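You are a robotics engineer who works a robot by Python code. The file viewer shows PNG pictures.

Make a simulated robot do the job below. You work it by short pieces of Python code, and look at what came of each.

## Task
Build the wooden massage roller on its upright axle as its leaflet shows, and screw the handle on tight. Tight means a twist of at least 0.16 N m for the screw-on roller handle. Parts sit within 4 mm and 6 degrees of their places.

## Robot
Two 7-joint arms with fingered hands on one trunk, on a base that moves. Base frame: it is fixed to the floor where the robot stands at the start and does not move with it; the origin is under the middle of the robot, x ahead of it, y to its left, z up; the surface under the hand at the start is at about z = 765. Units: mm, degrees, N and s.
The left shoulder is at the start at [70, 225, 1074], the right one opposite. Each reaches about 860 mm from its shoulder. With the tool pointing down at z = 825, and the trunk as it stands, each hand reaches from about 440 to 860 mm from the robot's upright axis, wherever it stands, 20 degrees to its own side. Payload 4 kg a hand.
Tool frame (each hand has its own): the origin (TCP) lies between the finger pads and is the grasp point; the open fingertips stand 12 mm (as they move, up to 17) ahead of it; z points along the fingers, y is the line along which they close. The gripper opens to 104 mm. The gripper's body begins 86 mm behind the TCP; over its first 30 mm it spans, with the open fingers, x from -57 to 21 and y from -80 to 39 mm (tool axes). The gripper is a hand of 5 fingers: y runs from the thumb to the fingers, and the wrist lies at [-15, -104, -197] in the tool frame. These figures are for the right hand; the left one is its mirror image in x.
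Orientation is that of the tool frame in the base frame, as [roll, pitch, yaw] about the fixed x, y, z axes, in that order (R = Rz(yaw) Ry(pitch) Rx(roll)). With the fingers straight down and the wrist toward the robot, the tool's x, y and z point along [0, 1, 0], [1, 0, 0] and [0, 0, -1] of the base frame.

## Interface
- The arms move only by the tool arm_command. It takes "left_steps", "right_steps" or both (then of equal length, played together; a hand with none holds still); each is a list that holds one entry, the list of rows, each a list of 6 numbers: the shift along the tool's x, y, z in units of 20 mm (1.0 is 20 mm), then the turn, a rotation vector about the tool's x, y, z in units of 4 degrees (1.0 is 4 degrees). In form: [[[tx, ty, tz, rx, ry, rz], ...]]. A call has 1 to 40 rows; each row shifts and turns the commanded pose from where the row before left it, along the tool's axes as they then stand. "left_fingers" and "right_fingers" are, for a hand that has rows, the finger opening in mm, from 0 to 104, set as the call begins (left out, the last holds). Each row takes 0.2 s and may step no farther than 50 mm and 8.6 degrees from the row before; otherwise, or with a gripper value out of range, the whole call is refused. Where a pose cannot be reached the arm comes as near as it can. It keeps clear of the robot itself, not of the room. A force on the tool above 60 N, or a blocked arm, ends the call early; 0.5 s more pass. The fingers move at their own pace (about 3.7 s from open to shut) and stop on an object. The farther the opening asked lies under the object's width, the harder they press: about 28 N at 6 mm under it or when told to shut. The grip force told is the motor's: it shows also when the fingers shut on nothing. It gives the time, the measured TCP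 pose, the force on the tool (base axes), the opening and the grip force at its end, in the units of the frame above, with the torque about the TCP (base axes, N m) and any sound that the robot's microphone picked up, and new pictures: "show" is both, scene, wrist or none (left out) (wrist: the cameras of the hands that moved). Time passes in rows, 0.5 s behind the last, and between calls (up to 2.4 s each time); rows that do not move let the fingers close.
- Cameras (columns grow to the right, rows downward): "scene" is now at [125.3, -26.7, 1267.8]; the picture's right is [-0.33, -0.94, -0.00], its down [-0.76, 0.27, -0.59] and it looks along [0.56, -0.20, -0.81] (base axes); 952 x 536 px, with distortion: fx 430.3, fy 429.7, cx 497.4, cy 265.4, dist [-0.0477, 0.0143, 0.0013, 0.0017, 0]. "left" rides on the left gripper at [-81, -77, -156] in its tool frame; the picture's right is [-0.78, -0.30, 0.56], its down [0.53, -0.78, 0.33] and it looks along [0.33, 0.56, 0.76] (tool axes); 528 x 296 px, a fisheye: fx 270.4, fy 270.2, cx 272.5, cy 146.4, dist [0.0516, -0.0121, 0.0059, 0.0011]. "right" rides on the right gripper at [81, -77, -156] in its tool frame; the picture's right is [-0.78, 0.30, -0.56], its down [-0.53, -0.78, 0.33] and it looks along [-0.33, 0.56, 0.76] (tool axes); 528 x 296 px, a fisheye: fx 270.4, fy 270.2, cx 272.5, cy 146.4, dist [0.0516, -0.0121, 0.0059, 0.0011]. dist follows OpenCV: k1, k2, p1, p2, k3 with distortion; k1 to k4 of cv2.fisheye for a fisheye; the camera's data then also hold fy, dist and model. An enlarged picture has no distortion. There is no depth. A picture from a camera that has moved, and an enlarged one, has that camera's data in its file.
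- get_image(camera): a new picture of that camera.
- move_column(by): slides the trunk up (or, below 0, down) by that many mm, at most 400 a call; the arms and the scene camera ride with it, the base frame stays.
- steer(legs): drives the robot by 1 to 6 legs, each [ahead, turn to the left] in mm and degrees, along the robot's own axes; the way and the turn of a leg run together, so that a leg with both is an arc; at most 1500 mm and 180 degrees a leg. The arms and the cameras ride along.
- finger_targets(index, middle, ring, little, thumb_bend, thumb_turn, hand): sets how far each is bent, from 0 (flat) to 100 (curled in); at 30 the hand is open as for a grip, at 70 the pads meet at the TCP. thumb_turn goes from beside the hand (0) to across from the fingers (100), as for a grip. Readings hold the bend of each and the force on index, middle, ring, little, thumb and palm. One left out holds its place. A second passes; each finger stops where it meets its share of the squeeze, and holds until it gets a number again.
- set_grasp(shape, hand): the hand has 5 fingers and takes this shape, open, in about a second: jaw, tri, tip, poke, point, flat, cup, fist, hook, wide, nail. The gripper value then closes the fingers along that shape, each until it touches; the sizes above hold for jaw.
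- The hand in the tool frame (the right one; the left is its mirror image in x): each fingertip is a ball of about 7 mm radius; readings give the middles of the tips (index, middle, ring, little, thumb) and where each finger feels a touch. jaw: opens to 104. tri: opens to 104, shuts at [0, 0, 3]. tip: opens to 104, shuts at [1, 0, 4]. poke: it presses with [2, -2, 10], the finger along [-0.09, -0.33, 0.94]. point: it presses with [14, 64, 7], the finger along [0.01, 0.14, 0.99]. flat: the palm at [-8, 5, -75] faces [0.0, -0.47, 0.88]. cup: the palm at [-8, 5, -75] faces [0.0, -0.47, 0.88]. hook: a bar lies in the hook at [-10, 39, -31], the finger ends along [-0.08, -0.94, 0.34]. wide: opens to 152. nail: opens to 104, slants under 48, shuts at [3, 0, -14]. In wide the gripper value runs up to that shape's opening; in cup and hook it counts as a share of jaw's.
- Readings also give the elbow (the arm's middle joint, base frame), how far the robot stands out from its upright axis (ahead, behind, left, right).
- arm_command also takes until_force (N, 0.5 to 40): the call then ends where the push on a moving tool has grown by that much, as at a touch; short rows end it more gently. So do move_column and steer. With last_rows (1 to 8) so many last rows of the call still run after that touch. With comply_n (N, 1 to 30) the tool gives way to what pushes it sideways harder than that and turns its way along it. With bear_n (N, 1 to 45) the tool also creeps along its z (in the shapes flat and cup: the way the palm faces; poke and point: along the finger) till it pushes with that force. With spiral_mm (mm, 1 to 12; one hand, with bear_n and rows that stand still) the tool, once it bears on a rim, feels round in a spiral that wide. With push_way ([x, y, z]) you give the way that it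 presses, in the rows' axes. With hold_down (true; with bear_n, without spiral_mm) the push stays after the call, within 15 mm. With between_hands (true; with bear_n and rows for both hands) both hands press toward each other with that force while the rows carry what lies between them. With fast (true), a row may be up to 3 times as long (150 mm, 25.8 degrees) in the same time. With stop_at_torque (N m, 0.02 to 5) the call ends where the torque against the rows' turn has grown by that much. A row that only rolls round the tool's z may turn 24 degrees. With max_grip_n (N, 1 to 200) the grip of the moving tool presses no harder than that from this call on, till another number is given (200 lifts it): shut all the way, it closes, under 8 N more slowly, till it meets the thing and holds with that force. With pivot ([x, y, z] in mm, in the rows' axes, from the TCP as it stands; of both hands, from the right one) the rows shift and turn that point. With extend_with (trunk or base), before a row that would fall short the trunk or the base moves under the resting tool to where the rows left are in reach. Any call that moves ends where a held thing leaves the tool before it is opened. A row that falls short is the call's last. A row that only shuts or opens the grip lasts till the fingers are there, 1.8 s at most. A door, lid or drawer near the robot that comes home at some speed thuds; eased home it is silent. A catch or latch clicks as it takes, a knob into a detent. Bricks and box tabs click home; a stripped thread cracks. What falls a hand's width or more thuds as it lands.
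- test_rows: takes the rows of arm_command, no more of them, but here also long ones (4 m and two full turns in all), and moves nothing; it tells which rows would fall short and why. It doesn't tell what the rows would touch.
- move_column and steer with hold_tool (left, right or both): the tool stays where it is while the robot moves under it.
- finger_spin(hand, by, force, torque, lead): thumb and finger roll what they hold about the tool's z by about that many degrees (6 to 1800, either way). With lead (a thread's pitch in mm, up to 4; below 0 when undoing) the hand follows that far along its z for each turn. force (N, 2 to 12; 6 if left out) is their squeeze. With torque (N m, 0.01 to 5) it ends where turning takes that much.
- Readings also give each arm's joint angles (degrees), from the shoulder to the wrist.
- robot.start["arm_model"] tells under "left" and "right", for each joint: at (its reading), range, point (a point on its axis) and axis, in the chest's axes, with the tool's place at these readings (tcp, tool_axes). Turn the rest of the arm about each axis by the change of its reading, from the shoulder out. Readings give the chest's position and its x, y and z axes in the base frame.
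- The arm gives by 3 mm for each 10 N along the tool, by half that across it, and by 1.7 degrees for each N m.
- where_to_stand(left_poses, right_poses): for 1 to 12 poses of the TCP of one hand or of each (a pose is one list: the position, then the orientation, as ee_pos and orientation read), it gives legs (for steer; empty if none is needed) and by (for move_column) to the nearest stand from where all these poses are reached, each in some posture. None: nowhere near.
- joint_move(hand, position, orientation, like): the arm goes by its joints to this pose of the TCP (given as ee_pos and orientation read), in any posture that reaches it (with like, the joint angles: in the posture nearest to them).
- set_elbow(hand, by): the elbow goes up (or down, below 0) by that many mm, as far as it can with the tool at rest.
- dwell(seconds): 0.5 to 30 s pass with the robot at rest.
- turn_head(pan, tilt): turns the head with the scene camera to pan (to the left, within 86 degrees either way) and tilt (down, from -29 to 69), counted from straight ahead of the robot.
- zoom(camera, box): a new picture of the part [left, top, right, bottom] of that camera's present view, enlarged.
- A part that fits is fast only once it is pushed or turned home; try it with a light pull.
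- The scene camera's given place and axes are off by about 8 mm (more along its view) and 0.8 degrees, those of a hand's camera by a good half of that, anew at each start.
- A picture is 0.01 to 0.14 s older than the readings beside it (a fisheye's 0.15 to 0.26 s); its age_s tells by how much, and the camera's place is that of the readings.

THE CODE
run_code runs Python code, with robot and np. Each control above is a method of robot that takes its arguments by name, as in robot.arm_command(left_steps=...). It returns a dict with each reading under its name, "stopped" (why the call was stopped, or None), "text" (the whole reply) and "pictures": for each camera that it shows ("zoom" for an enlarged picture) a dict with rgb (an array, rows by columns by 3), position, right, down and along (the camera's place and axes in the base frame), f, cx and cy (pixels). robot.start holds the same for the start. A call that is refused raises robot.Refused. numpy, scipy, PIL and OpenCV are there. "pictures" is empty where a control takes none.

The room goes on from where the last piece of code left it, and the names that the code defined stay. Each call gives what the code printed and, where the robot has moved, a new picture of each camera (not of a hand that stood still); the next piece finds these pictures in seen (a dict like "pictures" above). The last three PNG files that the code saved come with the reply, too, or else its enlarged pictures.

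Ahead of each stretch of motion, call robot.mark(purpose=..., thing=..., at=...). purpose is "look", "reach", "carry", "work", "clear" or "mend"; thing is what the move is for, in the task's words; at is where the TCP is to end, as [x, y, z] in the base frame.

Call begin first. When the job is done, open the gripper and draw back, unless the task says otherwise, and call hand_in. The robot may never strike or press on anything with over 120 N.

Request:
begin()

```text
The code runs in /workdir/runs/start0.
time_s: 0.0
left_ee_pos: [605.9, 29.6, 1113.7]
left_orientation: [179.9, -0.1, 90.0]
left_wrist_force: [0.1, 0.3, -0.5]
left_ft_torque: [0.04, -0.03, -0.03]
left_width: 103.6
left_grasp_force: 0.0
left_shape: jaw
left_bend: [30.0, 30.0, 30.0, 30.0, 30.0, 97.0]
left_finger forces: [0.0, 0.1, 0.0, 0.0, 0.0, 0.0]
left_fingertips: [[-6.2, 58.1, 2.7], [10.6, 58.2, 4.0], [28.0, 60.2, 0.1], [42.7, 57.1, -19.4], [-0.5, -59.6, 1.8]]
left_joint angles: [89.8, 3.9, -41.1, 77.1, 37.8, -115.2, 43.6]
left_elbow: [401.4, 234.5, 1086.8]
right_ee_pos: [429.8, -365.3, 1059.0]
right_orientation: [-179.9, -0.1, 90.1]
right_wrist_force: [0.3, -0.9, 0.1]
right_ft_torque: [0.0, 0.0, -0.01]
right_width: 103.9
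right_grasp_force: 0.0
right_shape: jaw
right_bend: [30.0, 30.0, 30.0, 30.0, 30.0, 97.0]
right_finger forces: [0.1, 0.0, 0.1, 0.0, 0.0, 0.0]
right_fingertips: [[6.0, 57.9, 3.2], [-10.8, 59.4, 4.3], [-28.6, 59.0, 0.4], [-42.7, 57.6, -19.5], [0.3, -58.5, 1.8]]
right_joint angles: [16.1, 122.3, 0.9, 121.0, 107.5, -56.5, 32.1]
right_elbow: [40.6, -501.6, 1250.4]
trunk travel left (down, up): [-569.0, 371.0]
robot x, y, heading: [1.3, 5.9, 0.1]
stands out: [683.0, 270.0, 308.0, 584.0]
chest position: [0.2, 0.1, 1073.2]
chest axes: [[1.0, 0.0, -0.0002], [0.0, 1.0, 0.0002], [0.0002, -0.0002, 1.0]]
head pan, tilt: [-19.4, 53.6]
at 0 s; pictures: scene, right, left
```

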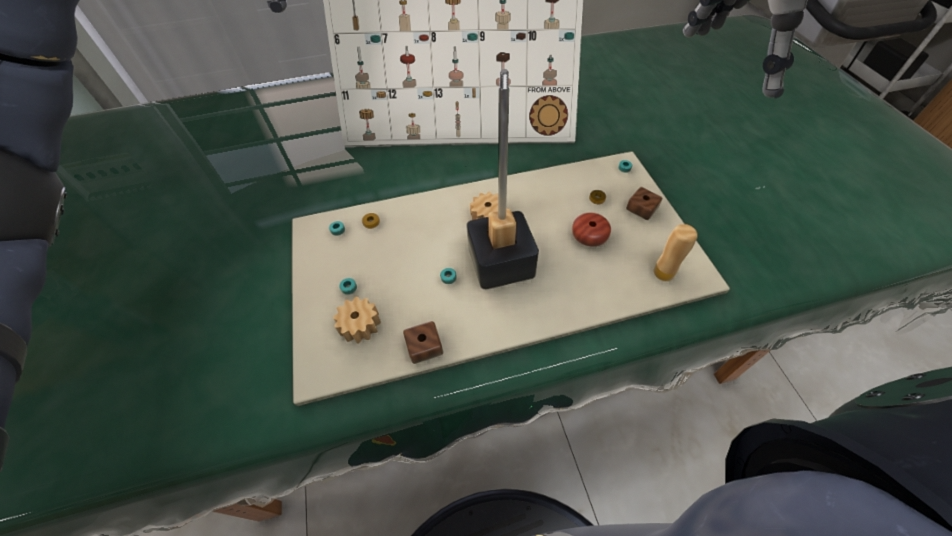

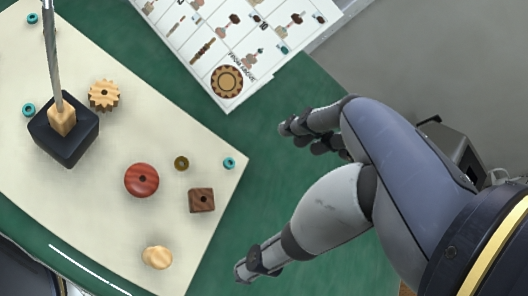

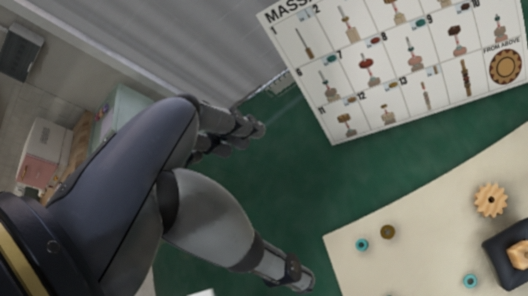

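```python
import numpy as np, cv2, json
from PIL import Image
print(robot.start.keys())
for k,v in robot.start['pictures'].items():
    print(k,{a:(b if a!='rgb' else b.shape) for a,b in v.items()})
print(robot.start['arm_model'])
S0=robot.start['pictures']
for k in S0: Image.fromarray(S0[k]['rgb']).save(f'/tmp/start_{k}.jpg')
z=robot.zoom(camera='scene',box=[280,140,740,410]); Z0=z['pictures']['zoom']
print({a:(b if a!='rgb' else b.shape) for a,b in Z0.items()})
```

```text
dict_keys(['stopped', 'text', 'time_s', 'left_ee_pos', 'left_orientation', 'left_wrist_force', 'left_ft_torque', 'left_width', 'left_grasp_force', 'left_shape', 'left_bend', 'left_finger forces', 'left_fingertips', 'left_joint angles', 'left_elbow', 'right_ee_pos', 'right_orientation', 'right_wrist_force', 'right_ft_torque', 'right_width', 'right_grasp_force', 'right_shape', 'right_bend', 'right_finger forces', 'right_fingertips', 'right_joint angles', 'right_elbow', 'trunk travel left (down, up)', 'robot x, y, heading', 'stands out', 'chest position', 'chest axes', 'head pan, tilt', 'pictures', 'arm_model'])
scene {'position': array([ 125.3,  -26.7, 1267.8]), 'right': array([-3.321e-01, -9.432e-01, -1.000e-04]), 'down': array([-0.7596,  0.2675, -0.5929]), 'along': array([ 0.5592, -0.1968, -0.8053]), 'f': 430.3, 'cx': 497.4, 'cy': 265.4, 'fy': 429.7, 'dist': array([-0.0477,  0.0143,  0.0013,  0.0017,  0.    ]), 'model': 'radial', 'age_s': 0.04, 'rgb': (536, 952, 3)}
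right {'position': array([ 351.4, -283.7, 1214.3]), 'right': array([ 0.2963, -0.7764,  0.5562]), 'down': array([-0.7766, -0.5349, -0.3329]), 'along': array([ 0.556 , -0.3332, -0.7615]), 'f': 270.4, 'cx': 272.5, 'cy': 146.4, 'fy': 270.2, 'dist': array([ 0.0516, -0.0121,  0.0059,  0.0011]), 'model': 'fisheye', 'age_s': 0.203, 'rgb': (296, 528, 3)}
left {'position': array([ 529.1,  -50. , 1270. ]), 'right': array([-0.2946, -0.7759, -0.558 ]), 'down': array([-0.7773,  0.5342, -0.3323]), 'along': array([ 0.5558,  0.3358, -0.7605]), 'f': 270.4, 'cx': 272.5, 'cy': 146.4, 'fy': 270.2, 'dist': array([ 0.0516, -0.0121,  0.0059,  0.0011]), 'model': 'fisheye', 'age_s': 0.182, 'rgb': (296, 528, 3)}
{'left': {'at': [89.84, 3.89, -41.11, 77.12, 37.8, -115.17, 43.63], 'range': [[-66.0, 170.0], [-23.0, 147.0], [-147.0, 147.0], [2.0, 144.0], [-164.0, 164.0], [-115.0, 115.0], [-172.0, 172.0]], 'point': [[69.8, 155.2, 0.1], [69.8, 225.2, 0.0], [168.6, 231.9, -0.2], [400.0, 234.5, 14.2], [445.8, 176.8, 83.6], [502.3, 45.2, 238.3], [535.4, 45.2, 194.3]], 'axis': [[0.0, -1.0, 0.0002], [0.0027, 0.0002, 1.0], [-0.9977, -0.0679, 0.0027], [0.0494, -0.7518, -0.6576], [-0.268, 0.6243, -0.7338], [-0.5507, -0.7242, -0.415], [-0.6015, -0.0004, 0.7989]], 'slides': [False, False, False, False, False, False, False], 'tcp': [606.7, 30.2, 41.0], 'tool_axes': [[-0.0007, 1.0, 0.0], [1.0, 0.0007, -0.0004], [-0.0004, 0.0, -1.0]]}, 'right': {'at': [16.15, 122.27, 0.93, 121.05, 107.49, -56.54, 32.1], 'range': [[-66.0, 170.0], [-23.0, 147.0], [-147.0, 147.0], [2.0, 144.0], [-164.0, 164.0], [-115.0, 115.0], [-172.0, 172.0]], 'point': [[69.8, -154.8, 0.1], [69.8, -224.8, 0.1], [55.1, -308.5, 50.9], [39.9, -503.7, 175.2], [136.1, -474.1, 185.5], [325.0, -380.6, 182.4], [358.1, -380.5, 138.5]], 'axis': [[0.0, -1.0, 0.0002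], [-0.9605, 0.0, -0.2783], [-0.1486, -0.8454, 0.513], [-0.2509, 0.534, 0.8074], [0.8961, 0.4435, -0.0149], [0.4245, -0.847, 0.3198], [0.6019, 0.0001, -0.7986]], 'slides': [False, False, False, False, False, False, False], 'tcp': [429.5, -365.5, -14.8], 'tool_axes': [[-0.0002, 1.0, 0.0], [1.0, 0.0002, 0.0001], [0.0001, 0.0, -1.0]]}}
{'position': array([ 125.3,  -26.7, 1267.8]), 'right': array([-3.321e-01, -9.432e-01, -1.000e-04]), 'down': array([-0.7596,  0.2675, -0.5929]), 'along': array([ 0.5592, -0.1968, -0.8053]), 'f': 839.3, 'cx': 451.9, 'cy': 249.6, 'age_s': 0.04, 'rgb': (537, 952, 3)}
at 0 s; pictures: 002_zoom.png
```

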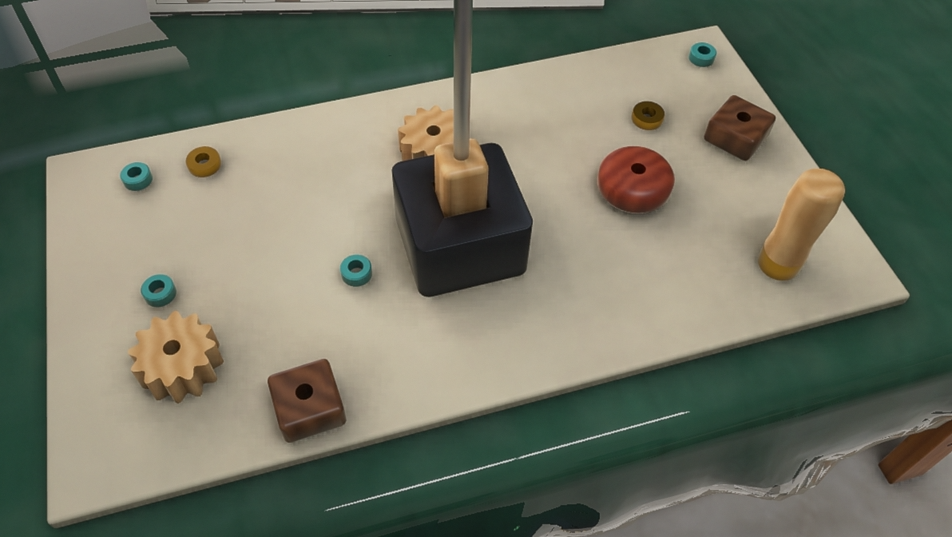

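```python
import os,pickle
os.makedirs('/workdir/p',exist_ok=True)
ZZ={}
def zoom(name,cam,box,save=True):
    z=robot.zoom(camera=cam,box=[int(round(b)) for b in box]); p=z['pictures']['zoom']; ZZ[name]=p
    Image.fromarray(p['rgb']).save(f'/workdir/p/{name}.jpg',quality=95)
    return p
def zc(name,u,v,w=160,cam='scene'):
    h=w*536/952
    return zoom(name,cam,[u-w/2,v-h/2,u+w/2,v+h/2])
zc('a_left_far',355,225);zc('a_left_near',375,320,170);zc('a_stand',495,240,190);zc('a_rfar',615,195,170);zc('a_handle',670,250);zc('a_top',505,95);zc('a_mid',450,300,200)
zoom('a_leaf','scene',[320,0,590,150])
```

```text
at 0 s; pictures: 008_zoom.png, 009_zoom.png, 010_zoom.png
```

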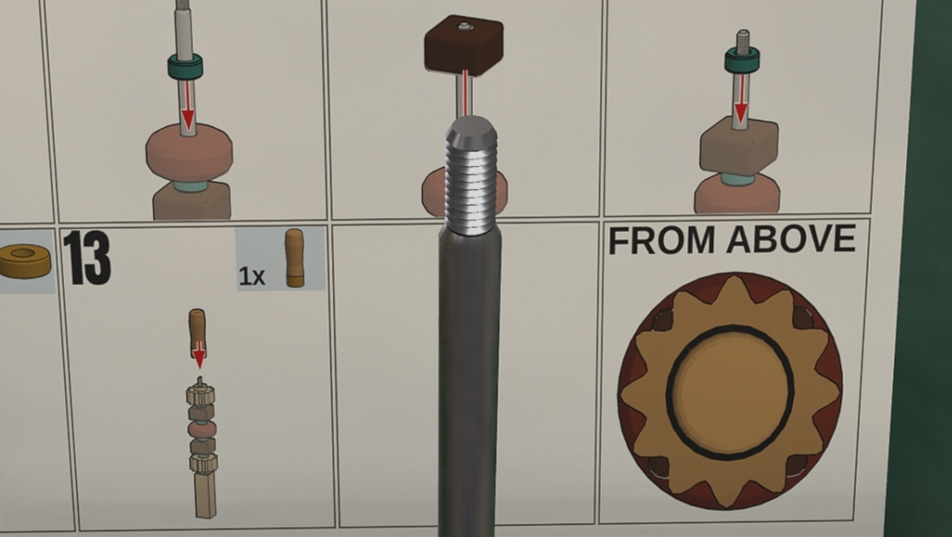

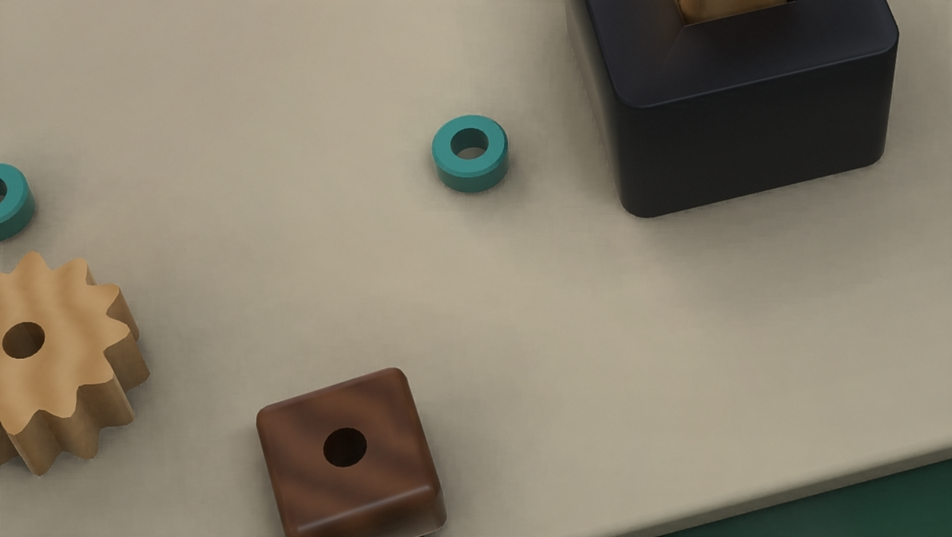

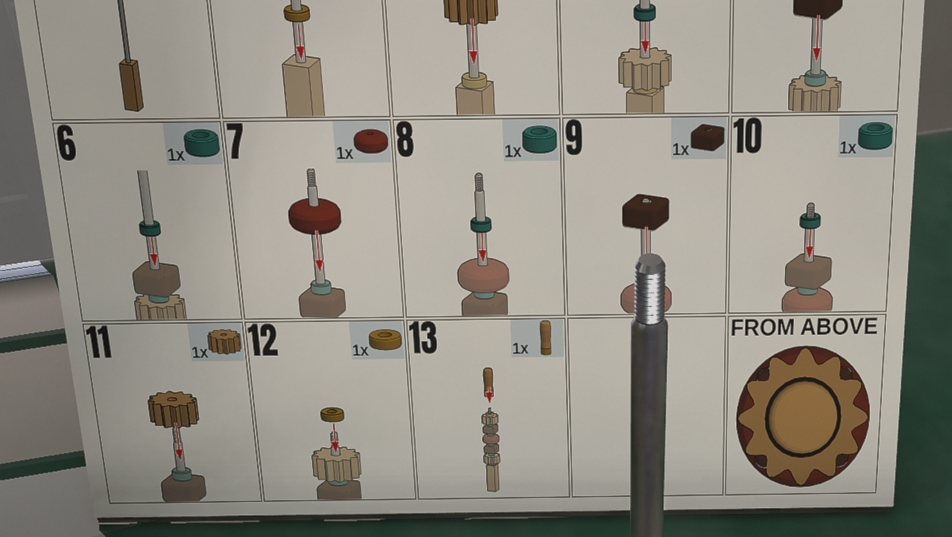

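View /workdir/p/a_left_far.jpg

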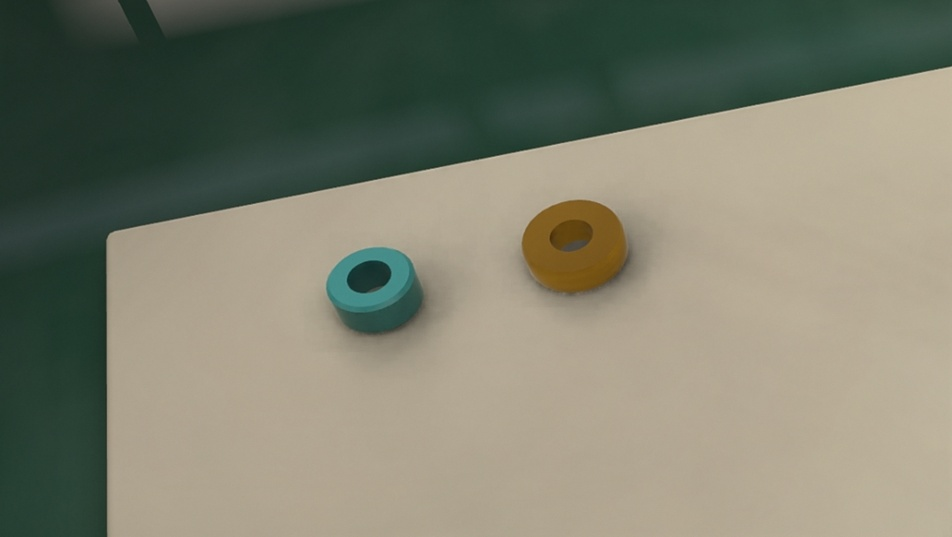

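View /workdir/p/a_left_near.jpg

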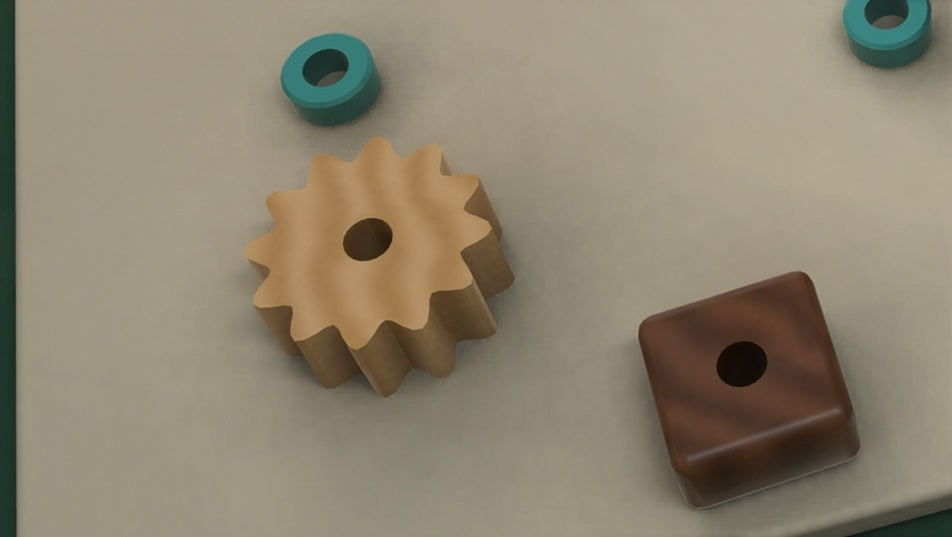

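View /workdir/p/a_stand.jpg

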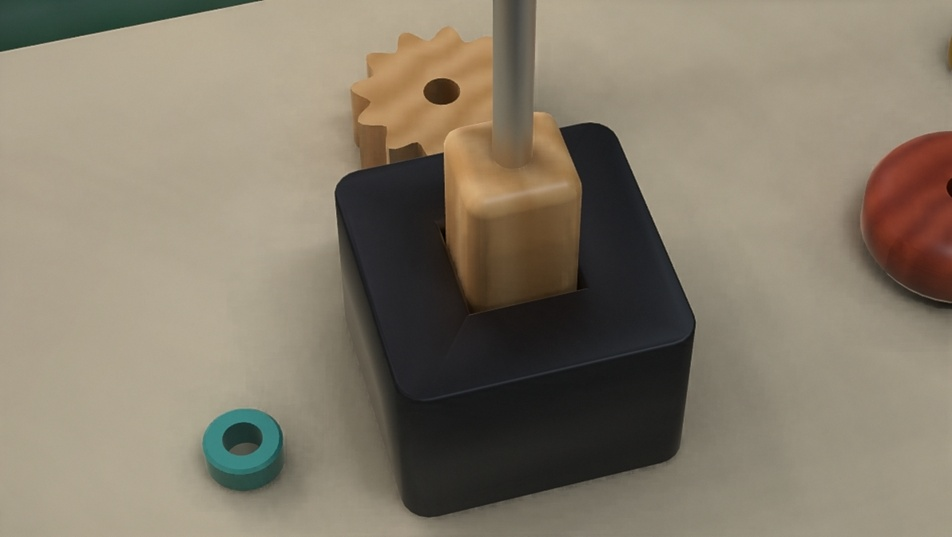

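View /workdir/p/a_rfar.jpg

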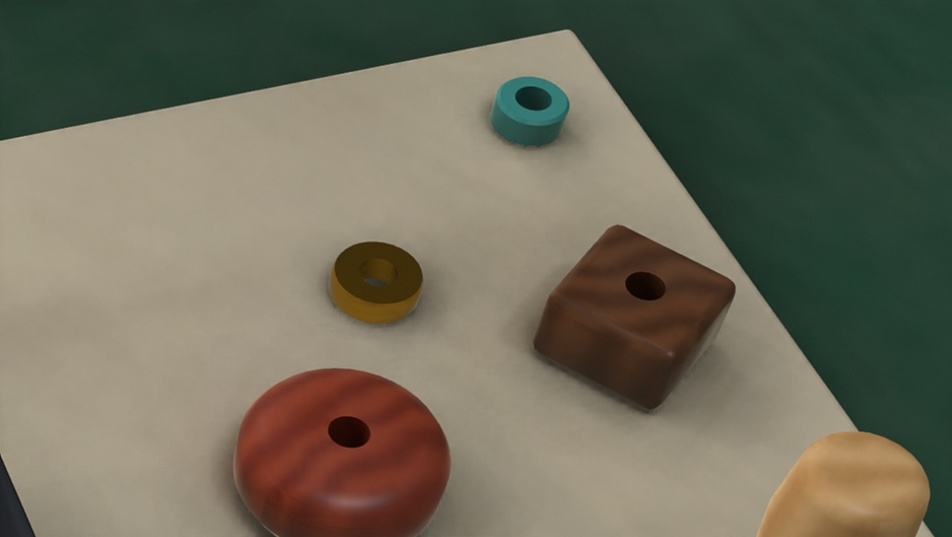

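View /workdir/p/a_handle.jpg

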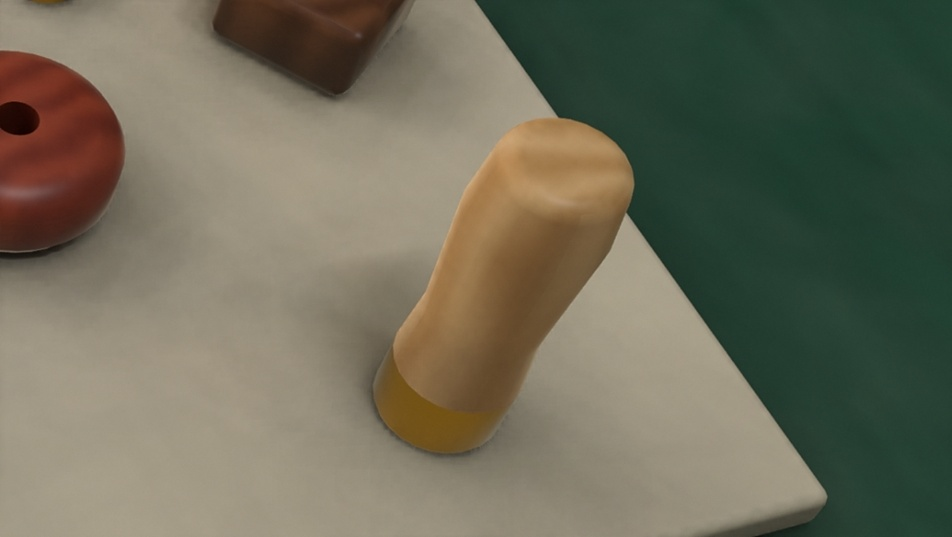

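```python
zoom('r0_all','right',[0,0,264,148]);zoom('r0_b','right',[100,140,260,280]);zoom('r0_c','right',[0,60,140,170]);zoom('r0_d','right',[0,0,100,56])
zoom('l0_parts','left',[320,160,528,296])
zoom('l0_leaf','left',[250,0,528,156])
zoom('l0_leaf2','left',[430,30,528,110])
zoom('r0_leaf','right',[170,20,280,110])
```

```text
at 0 s; pictures: 016_zoom.png, 017_zoom.png, 018_zoom.png
```

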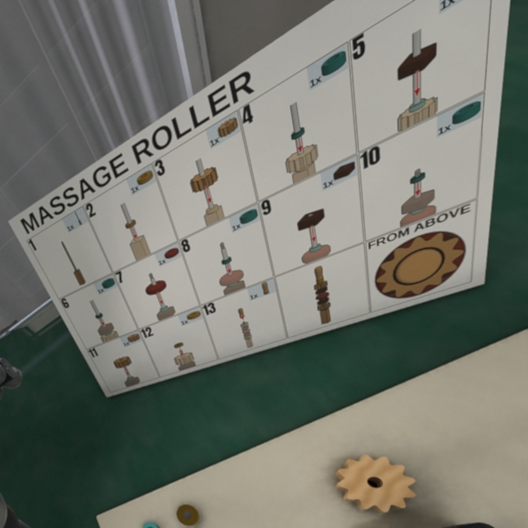

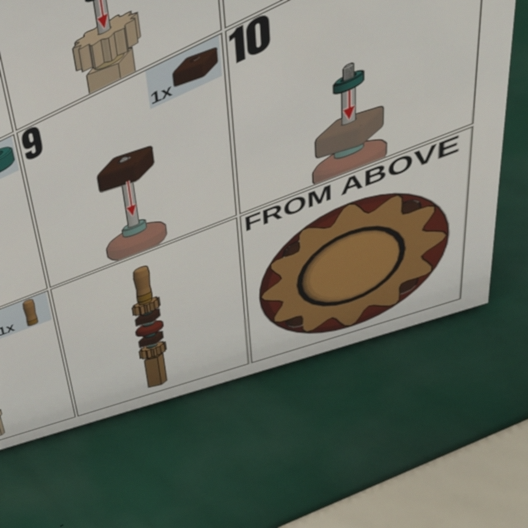

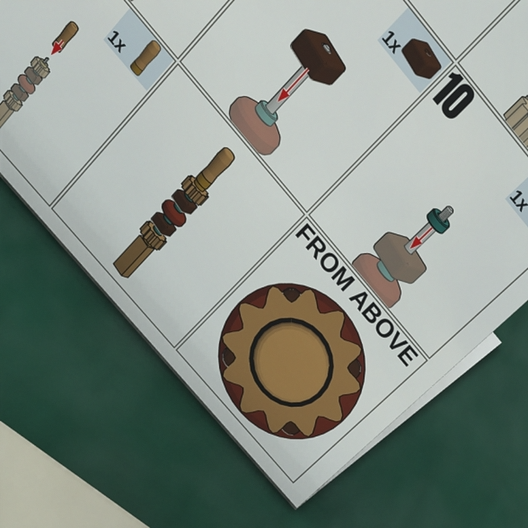

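```python
zoom('l0_leaf3','left',[255,0,375,70])
zoom('l0_leaf4','left',[350,0,470,50])
zoom('r0_leaf5','right',[182,30,225,72])
```

```text
at 0 s; pictures: 019_zoom.png, 020_zoom.png, 021_zoom.png
```

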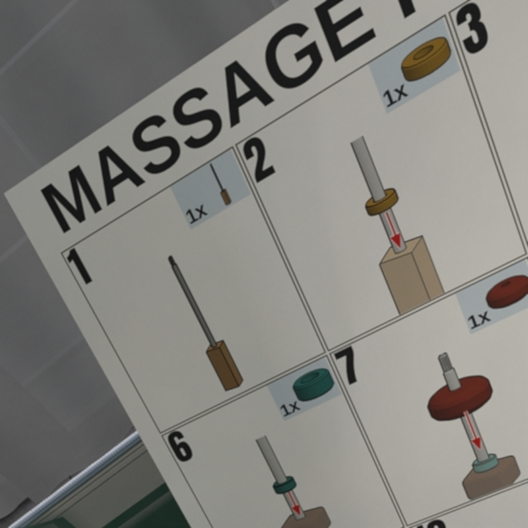

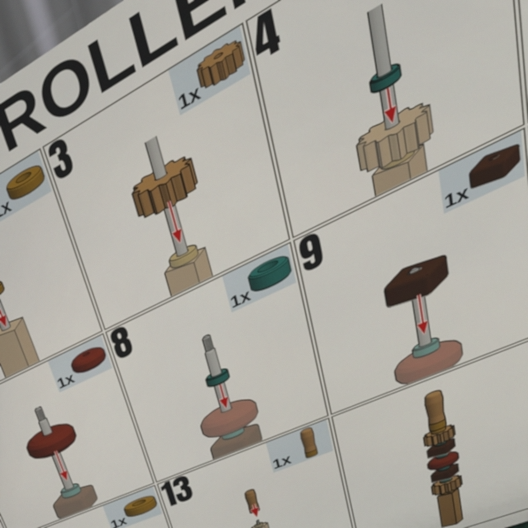

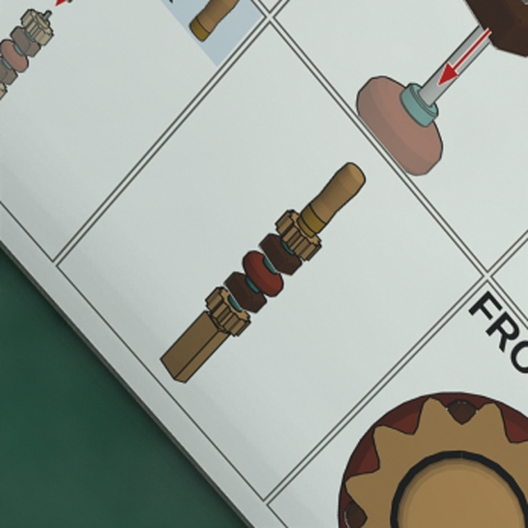

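View /workdir/p/r0_all.jpg

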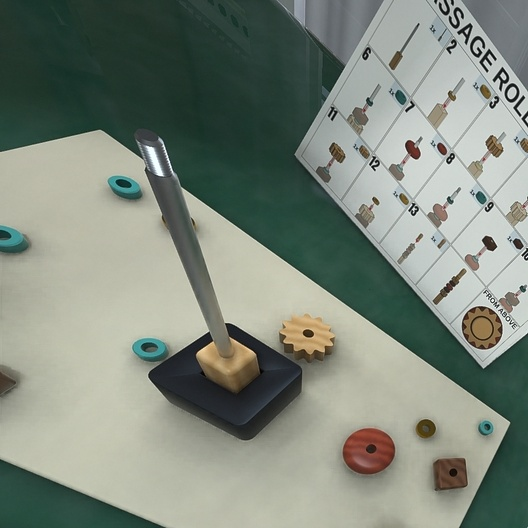

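View /workdir/p/r0_b.jpg

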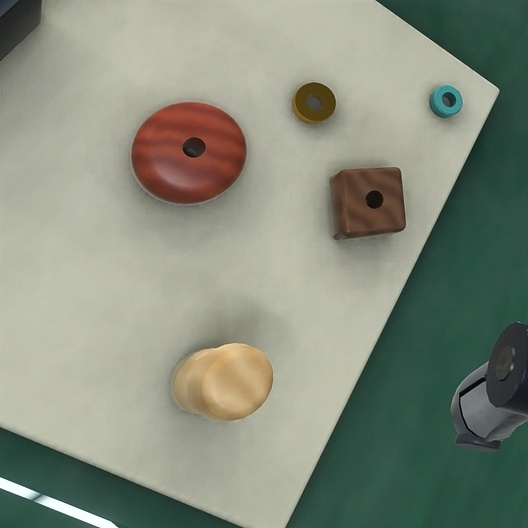

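View /workdir/p/r0_c.jpg

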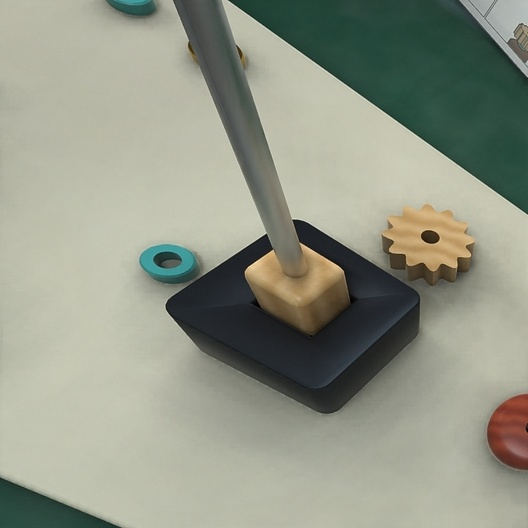

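View /workdir/p/r0_d.jpg

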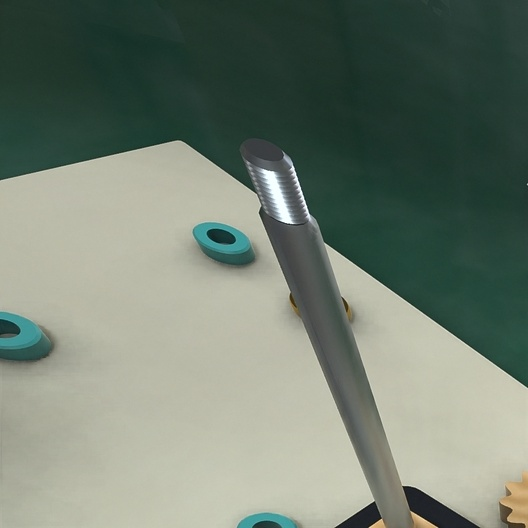

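View /workdir/p/l0_parts.jpg

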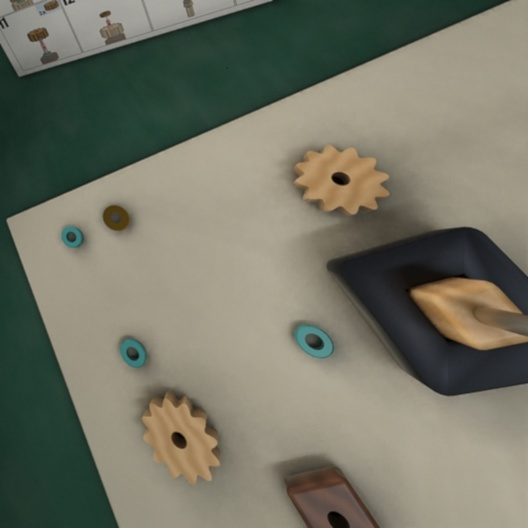

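```python
from scipy.spatial.transform import Rotation as Rot
from scipy.optimize import least_squares
def camR(p):
    M=np.array([p['right'],p['down'],p['along']]).T
    U,_,Vt=np.linalg.svd(M); return U@Vt
def rayc(p,u,v):
    if p.get('model')=='fisheye':
        K=np.array([[p['f'],0,p['cx']],[0,p['fy'],p['cy']],[0,0,1]])
        x,y=cv2.fisheye.undistortPoints(np.array([[[u,v]]],float),K,np.array(p['dist'],float))[0,0]
    elif p.get('model')=='radial':
        K=np.array([[p['f'],0,p['cx']],[0,p['fy'],p['cy']],[0,0,1]])
        x,y=cv2.undistortPoints(np.array([[[u,v]]],float),K,np.array(p['dist'],float))[0,0]
    else: x=(u-p['cx'])/p['f'];y=(v-p['cy'])/p['f']
    d=np.array([x,y,1.]);return d/np.linalg.norm(d)
def ray(p,u,v): return np.array(p['position'],float),camR(p)@rayc(p,u,v)
def tri(rs):
    A=np.zeros((3,3));b=np.zeros(3)
    for o,d in rs:
        M=np.eye(3)-np.outer(d,d);A+=M;b+=M@o
    X=np.linalg.solve(A,b);return X,[round(float(np.linalg.norm(np.cross(X-o,d))),1) for o,d in rs]
def onz(r,z): o,d=r;return o+d*(z-o[2])/d[2]
np.set_printoptions(precision=2,suppress=True,linewidth=150)
obs={'top':[('a_top',471,126),('r0_d',264,151)],
'tealR':[('a_rfar',533,98),('r0_b',448.5,99.5)],
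'washR':[('a_rfar',378,271),('r0_b',315,101)],
'blockR':[('a_rfar',645,286),('r0_b',374,199.5)],
'red':[('a_rfar',349,431),('r0_b',194,147)],
'gearF':[('a_stand',441,91),('r0_c',430,236.5),('l0_parts',341,178.5)],
'tealM':[('a_stand',242,438),('r0_c',167,260),('l0_parts',315,341)],
'tealFL':[('a_left_far',369,276),('r0_d',221,236),('l0_parts',71,236)],
'washL':[('a_left_far',571,235),('l0_parts',115.5,216.5)],
'tealNL':[('a_left_near',325,67),('l0_parts',132,353)],
'gearN':[('a_left_near',367.5,239),('l0_parts',179,440)],
'blockL':[('a_left_near',742,363),('l0_parts',338,521)],
'cornerFR':[('a_rfar',573,29),('r0_b',500,90)],
'cornerFL':[('a_left_far',107,233),('l0_parts',6,218),('r0_d',182,139)],
}
for k,o in obs.items():
    X,e=tri([ray(ZZ[n],u,v) for n,u,v in o]);print(k,X,e)
for n in ZZ: print(n,ZZ[n]['f'],ZZ[n]['cx'],ZZ[n]['cy'],ZZ[n]['rgb'].shape)
```

```text
top [ 458.97 -150.68 1069.57] [0.9, 0.9]
tealR [ 561.72 -395.82  816.17] [1.1, 1.1]
washR [ 518.28 -325.15  810.14] [0.8, 0.8]
blockR [ 478.87 -379.88  823.52] [1.6, 1.6]
red [ 460.14 -284.66  820.88] [0.8, 0.8]
gearF [ 547.92 -157.31  813.81] [4.0, 2.5, 3.7]
tealM [456.94 -71.37 800.58] [3.1, 2.0, 3.5]
tealFL [591.91  61.16 801.99] [4.4, 3.5, 5.2]
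washL [592.32  11.79 802.02] [4.2, 4.2]
tealNL [485.01  59.12 804.31] [3.9, 3.9]
gearN [425.78  53.68 817.62] [3.4, 3.4]
blockL [370.03 -16.67 815.95] [3.0, 3.0]
cornerFR [ 592.27 -428.17  809.37] [1.5, 1.5]
cornerFL [639.86 124.74 791.67] [4.3, 5.4, 3.8]
a_left_far 2500.5 1315.0 508.1 (537, 952, 3)
a_left_near 2366.5 1158.0 -35.7 (537, 952, 3)
a_stand 2146.3 488.7 396.3 (537, 952, 3)
a_rfar 2361.0 -175.7 659.8 (537, 952, 3)
a_handle 2508.7 -540.5 360.7 (537, 952, 3)
a_top 2489.1 432.7 1267.0 (537, 952, 3)
a_mid 2034.3 703.0 103.5 (537, 952, 3)
a_leaf 1470.8 627.1 933.8 (537, 952, 3)
r0_all 323.3 538.0 407.1 (528, 528, 3)
r0_b 710.5 560.6 55.9 (528, 528, 3)
r0_c 534.3 809.8 358.7 (528, 528, 3)
r0_d 578.8 963.0 636.8 (528, 528, 3)
l0_parts 406.1 -72.3 77.7 (528, 528, 3)
l0_leaf 338.6 30.6 398.1 (528, 528, 3)
l0_leaf2 707.8 -460.2 542.2 (528, 528, 3)
r0_leaf 1165.8 493.3 647.4 (528, 528, 3)
l0_leaf3 1045.2 73.7 739.6 (528, 528, 3)
l0_leaf4 796.7 -243.2 701.0 (528, 528, 3)
r0_leaf5 1969.7 802.7 1007.5 (528, 528, 3)
at 0 s; pictures: none, as the robot has not moved
```

```python
zc('a_rtips',735,50,180)
zoom('r0_thumb','right',[220,235,290,296])
zoom('r0_index','right',[265,90,355,180])
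```

```text
Traceback (most recent call last):
  File "code6", line 2, in <module>
    zc('a_rtips',735,50,180)
    ~~^^^^^^^^^^^^^^^^^^^^^^
  File "code2", line 11, in zc
    return zoom(name,cam,[u-w/2,v-h/2,u+w/2,v+h/2])
  File "code2", line 6, in zoom
    z=robot.zoom(camera=cam,box=[int(round(b)) for b in box]); p=z['pictures']['zoom']; ZZ[name]=p
Refused: -1 is not a number from 0 to 536
at 0 s; pictures: none, as the robot has not moved
```

```python
def zoom(name,cam,box):
    W,H=(952,536) if cam=='scene' else (528,296)
    b=[int(round(x)) for x in box]; b=[max(0,b[0]),max(0,b[1]),min(W,b[2]),min(H,b[3])]
    z=robot.zoom(camera=cam,box=b); p=z['pictures']['zoom']; ZZ[name]=p
    Image.fromarray(p['rgb']).save(f'/workdir/p/{name}.jpg',quality=95)
    return p
zc('a_rtips',735,52,180)
zoom('r0_thumb','right',[220,235,290,296])
zoom('r0_index','right',[265,90,355,180])
```

```text
at 0 s; pictures: 022_zoom.png, 023_zoom.png, 024_zoom.png
```

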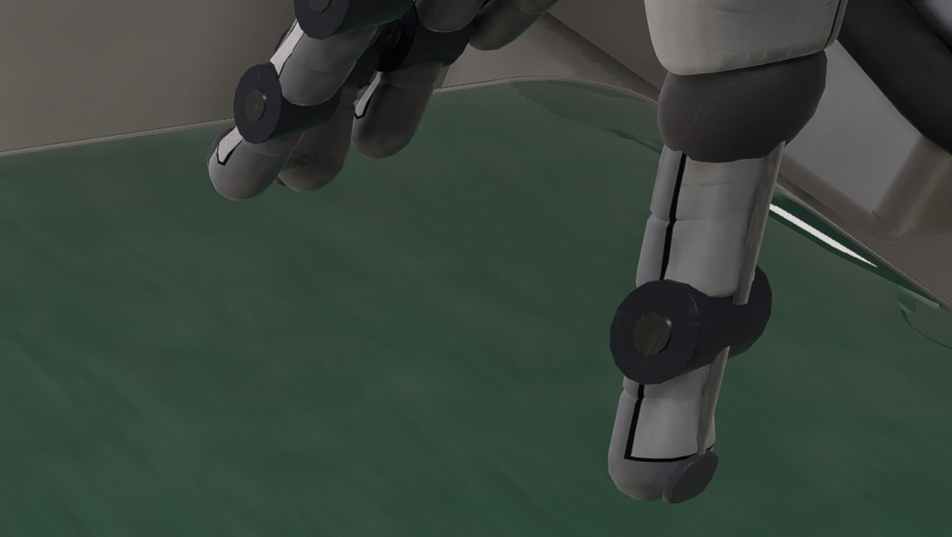

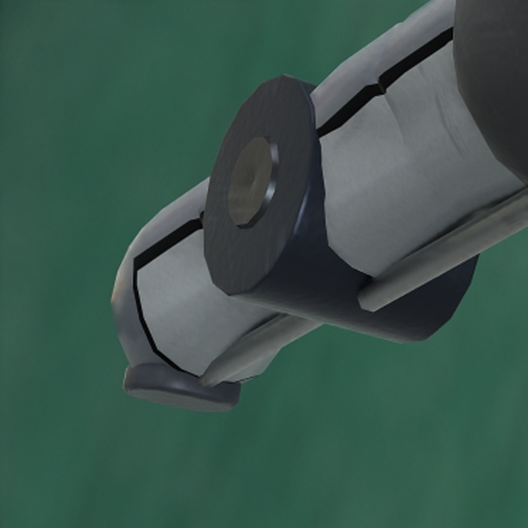

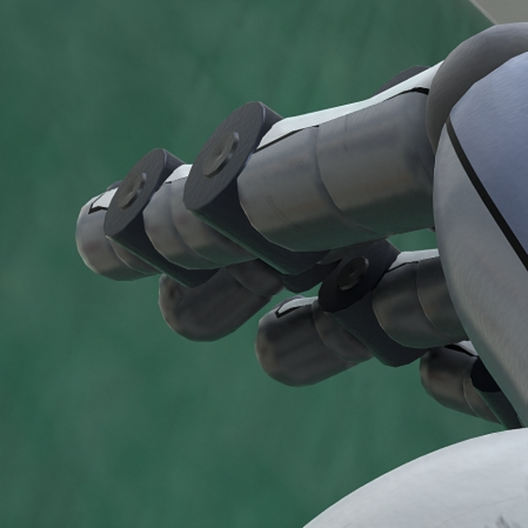

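```python
def Rrpy(o): return Rot.from_euler('xyz',o,degrees=True).as_matrix()
def rpy(R): return Rot.from_matrix(R).as_euler('xyz',degrees=True)
st=robot.start
def toolpose(r,h): return np.array(r[h+'_ee_pos'],float),Rrpy(r[h+'_orientation'])
def camof(n): return {'r':'right','l':'left'}.get(n[0],'scene')
CAL={c:np.zeros(6) for c in ['scene','left','right']}
def campose(p,c,cal=None):
    cal=CAL[c] if cal is None else cal
    R=camR(p); return np.array(p['position'],float)+R@cal[:3],R@Rot.from_rotvec(np.radians(cal[3:])).as_matrix()
def proj(p,c,X,cal=None):
    o,R=campose(p,c,cal);x=(np.atleast_2d(X)-o)@R
    m=p.get('model')
    if m in('fisheye','radial'):
        K=np.array([[p['f'],0,p['cx']],[0,p['fy'],p['cy']],[0,0,1]])
        if m=='fisheye': uv=cv2.fisheye.projectPoints(x[None].astype(float),np.zeros(3),np.zeros(3),K,np.array(p['dist'],float))[0][0]
        else: uv=cv2.projectPoints(x.astype(float),np.zeros(3),np.zeros(3),K,np.array(p['dist'],float))[0][:,0]
    else: uv=x[:,:2]/x[:,2:]*p['f']+[p['cx'],p['cy']]
    return uv[0] if np.ndim(X)==1 else uv
def cray(n,u,v):
    o,R=campose(ZZ[n],camof(n));return o,R@rayc(ZZ[n],u,v)
pR,RR=toolpose(st,'right')
tipsJ=np.array([[6,58.5,3],[-11,59,4],[-28,60,0],[-43,57,-19],[0,-59.5,2]])
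W=pR+tipsJ@RR.T
for n in ['a_rtips','r0_thumb','r0_index']: print(n,proj(ZZ[n],camof(n),W), ZZ[n]['f'])
pL,RL=toolpose(st,'left')
WL=pL+(tipsJ*[-1,1,1])@RL.T
print(proj(S0['scene'],'scene',WL),proj(S0['left'],'left',WL))
zc('a_ltips',275,45,160)
zoom('l0_thumb','left',[255,235,325,296])
zoom('l0_index','left',[190,90,280,180])
for n in ['a_ltips','l0_thumb','l0_index']: print(n,proj(ZZ[n],camof(n),WL), ZZ[n]['f'])
```

```text
a_rtips [[210.01 196.21]
 [275.97 187.17]
 [348.75 152.62]
 [457.51  50.15]
 [627.14 486.56]] 2106.1
r0_thumb [[ 488.82 -722.55]
 [ 588.95 -646.7 ]
 [ 711.   -590.93]
 [ 904.75 -556.41]
 [ 181.96  337.49]] 1839.6
r0_index [[ 119.21  240.72]
 [ 202.34  303.69]
 [ 303.67  349.99]
 [ 464.54  378.65]
 [-135.55 1120.8 ]] 1527.3
[[272.61 -35.22]
 [255.44 -31.81]
 [235.79 -34.2 ]
 [209.55 -53.62]
 [267.7   12.97]] [[262.55 130.58]
 [247.7  141.73]
 [229.87 149.91]
 [202.52 154.91]
 [306.95 277.08]]
a_ltips [[ 456.91 -194.26]
 [ 358.04 -176.77]
 [ 243.67 -193.62]
 [  88.08 -311.1 ]
 [ 435.29   85.74]] 2356.7
l0_thumb [[  62.94 -721.05]
 [ -38.44 -645.05]
 [-161.39 -589.12]
 [-354.7  -554.15]
 [ 383.19  345.35]] 1839.6
l0_index [[ 428.44  241.96]
 [ 344.27  305.06]
 [ 242.2   351.49]
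 [  81.7   380.52]
 [ 694.33 1127.32]] 1527.3
at 0 s; pictures: 025_zoom.png, 026_zoom.png, 027_zoom.png
```

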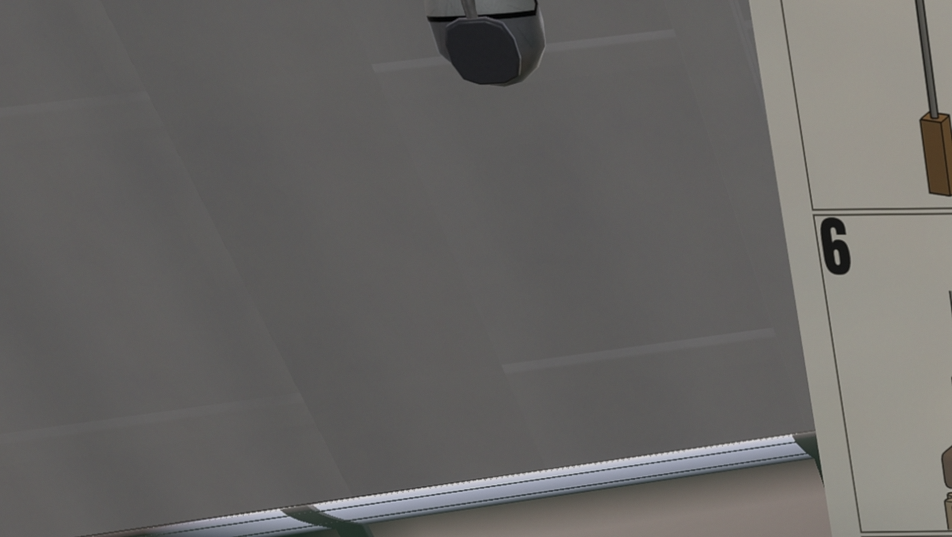

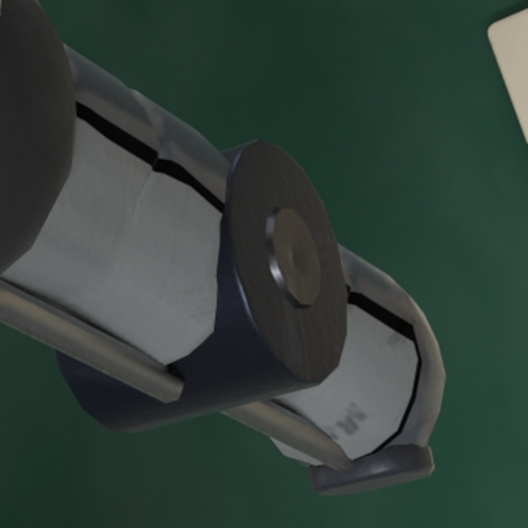

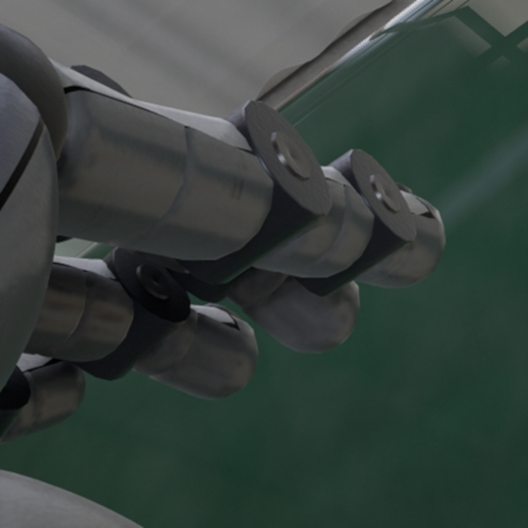

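```python
known=[('a_rtips',241,167,W[0]),('a_rtips',310,158,W[1]),('a_rtips',384,126,W[2]),('a_rtips',660,452,W[4]),('a_ltips',487,28,WL[4]),
('r0_index',124,233,W[0]),('r0_index',205,295,W[1]),('r0_index',301,342,W[2]),('r0_thumb',193,305,W[4]),
('l0_index',398,240,WL[0]),('l0_index',313.5,305.5,WL[1]),('l0_index',213,354,WL[2]),('l0_thumb',364,385,WL[4])]
samez=[['tealR','tealM','tealFL','tealNL'],['washR','washL'],['blockR','blockL'],['gearF','gearN'],['cornerFR','cornerFL']]
PTS={}
def bundle(verbose=True):
    names=list(obs);X0=[tri([cray(*o[:3]) for o in obs[k]])[0] for k in names]
    cams=['scene','left','right']
    RC={}
    for k in names:
        for o in obs[k]: RC[o[:3]]=rayc(ZZ[o[0]],o[1],o[2])
    for o in known: RC[o[:3]]=rayc(ZZ[o[0]],o[1],o[2])
    def res(x,rep=False):
        cal={c:x[6*i:6*i+6] for i,c in enumerate(cams)};P={k:x[18+3*i:21+3*i] for i,k in enumerate(names)}
        r=[];cp={}
        def e(n,u,v,X):
            if n not in cp: cp[n]=campose(ZZ[n],camof(n),cal[camof(n)])
            o,R=cp[n];return np.cross((X-o)@R,RC[(n,u,v)])
        for k in names:
            for o in obs[k]:
                ee=e(*o[:3],P[k]);r+=list(ee/(1.5 if 'corner' in k else 0.4 if camof(o[0])=='scene' else 0.7))
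                if rep: print(k,o[0],round(float(np.linalg.norm(ee)),2),end='; ')
        for o in known:
            ee=e(*o[:4]);r+=list(ee/(o[4] if len(o)>4 else 1.0))
            if rep: print('K',o[0],round(float(np.linalg.norm(ee)),2),end='; ')
        for g in samez:
            g=[k for k in g if k in P]
            for k in g[1:]: r.append((P[k][2]-P[g[0]][2])/0.2)
        for c in cams: r+=list(cal[c]/(np.array([6,6,10,.7,.7,.7])*(1 if c=='scene' else .6)))
        return np.array(r)
    s=least_squares(res,np.concatenate([CAL[c] for c in cams]+X0))
    if verbose: res(s.x,True);print()
    C=np.sqrt(np.diag(np.linalg.inv(s.jac.T@s.jac)))
    for i,c in enumerate(cams): CAL[c]=s.x[6*i:6*i+6];print(c,CAL[c],C[6*i:6*i+6])
    for i,k in enumerate(names): PTS[k]=s.x[18+3*i:21+3*i];print(k,PTS[k],C[18+3*i:21+3*i])
bundle()
```

```text
top a_top 0.02; top r0_d 0.05; tealR a_rfar 0.15; tealR r0_b 0.33; washR a_rfar 0.12; washR r0_b 0.29; blockR a_rfar 0.02; blockR r0_b 0.05; red a_rfar 0.01; red r0_b 0.04; gearF a_stand 0.06; gearF r0_c 0.29; gearF l0_parts 0.13; tealM a_stand 0.19; tealM r0_c 0.26; tealM l0_parts 0.37; tealFL a_left_far 0.05; tealFL r0_d 0.11; tealFL l0_parts 0.07; washL a_left_far 0.12; washL l0_parts 0.33; tealNL a_left_near 0.09; tealNL l0_parts 0.27; gearN a_left_near 0.04; gearN l0_parts 0.12; blockL a_left_near 0.01; blockL l0_parts 0.03; cornerFR a_rfar 0.56; cornerFR r0_b 0.47; cornerFL a_left_far 0.51; cornerFL l0_parts 0.11; cornerFL r0_d 0.41; K a_rtips 0.71; K a_rtips 0.48; K a_rtips 0.96; K a_rtips 0.46; K a_ltips 1.02; K r0_index 0.64; K r0_index 0.59; K r0_index 0.07; K r0_thumb 0.13; K l0_index 0.5; K l0_index 0.4; K l0_index 0.24; K l0_thumb 0.39; 
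scene [-3.74  4.48 -2.79 -0.46 -0.23 -0.38] [2.3  1.76 1.42 0.23 0.2  0.15]
left [ 3.04 -0.78  6.26 -0.24  0.12  0.41] [1.06 1.16 1.43 0.28 0.24 0.16]
right [-1.7   1.48 -3.36  0.09  0.36  0.02] [1.06 1.05 1.36 0.23 0.24 0.15]
top [ 460.71 -144.18 1063.55] [1.42 0.84 1.04]
tealR [ 576.72 -404.05  789.88] [1.99 1.69 2.49]
washR [ 527.7  -327.8   787.91] [1.64 1.35 2.57]
blockR [ 485.72 -384.6   803.47] [1.64 1.58 2.39]
red [ 464.65 -284.43  803.08] [1.41 1.11 2.25]
gearF [ 549.4  -153.75  803.77] [1.52 0.83 2.31]
tealM [456.85 -66.44 789.86] [1.31 0.89 2.49]
tealFL [594.39  68.63 789.88] [1.81 1.35 2.51]
washL [593.8   18.18 787.89] [1.77 1.17 2.57]
tealNL [484.71  66.29 789.87] [1.53 1.27 2.5 ]
gearN [424.46  60.66 803.78] [1.43 1.23 2.31]
blockL [367.77 -11.42 803.47] [1.34 1.06 2.4 ]
cornerFR [ 612.07 -440.38  778.78] [3.19 2.73 3.76]
cornerFL [643.45 133.75 778.77] [2.62 2.26 3.76]
at 0 s; pictures: none, as the robot has not moved
```

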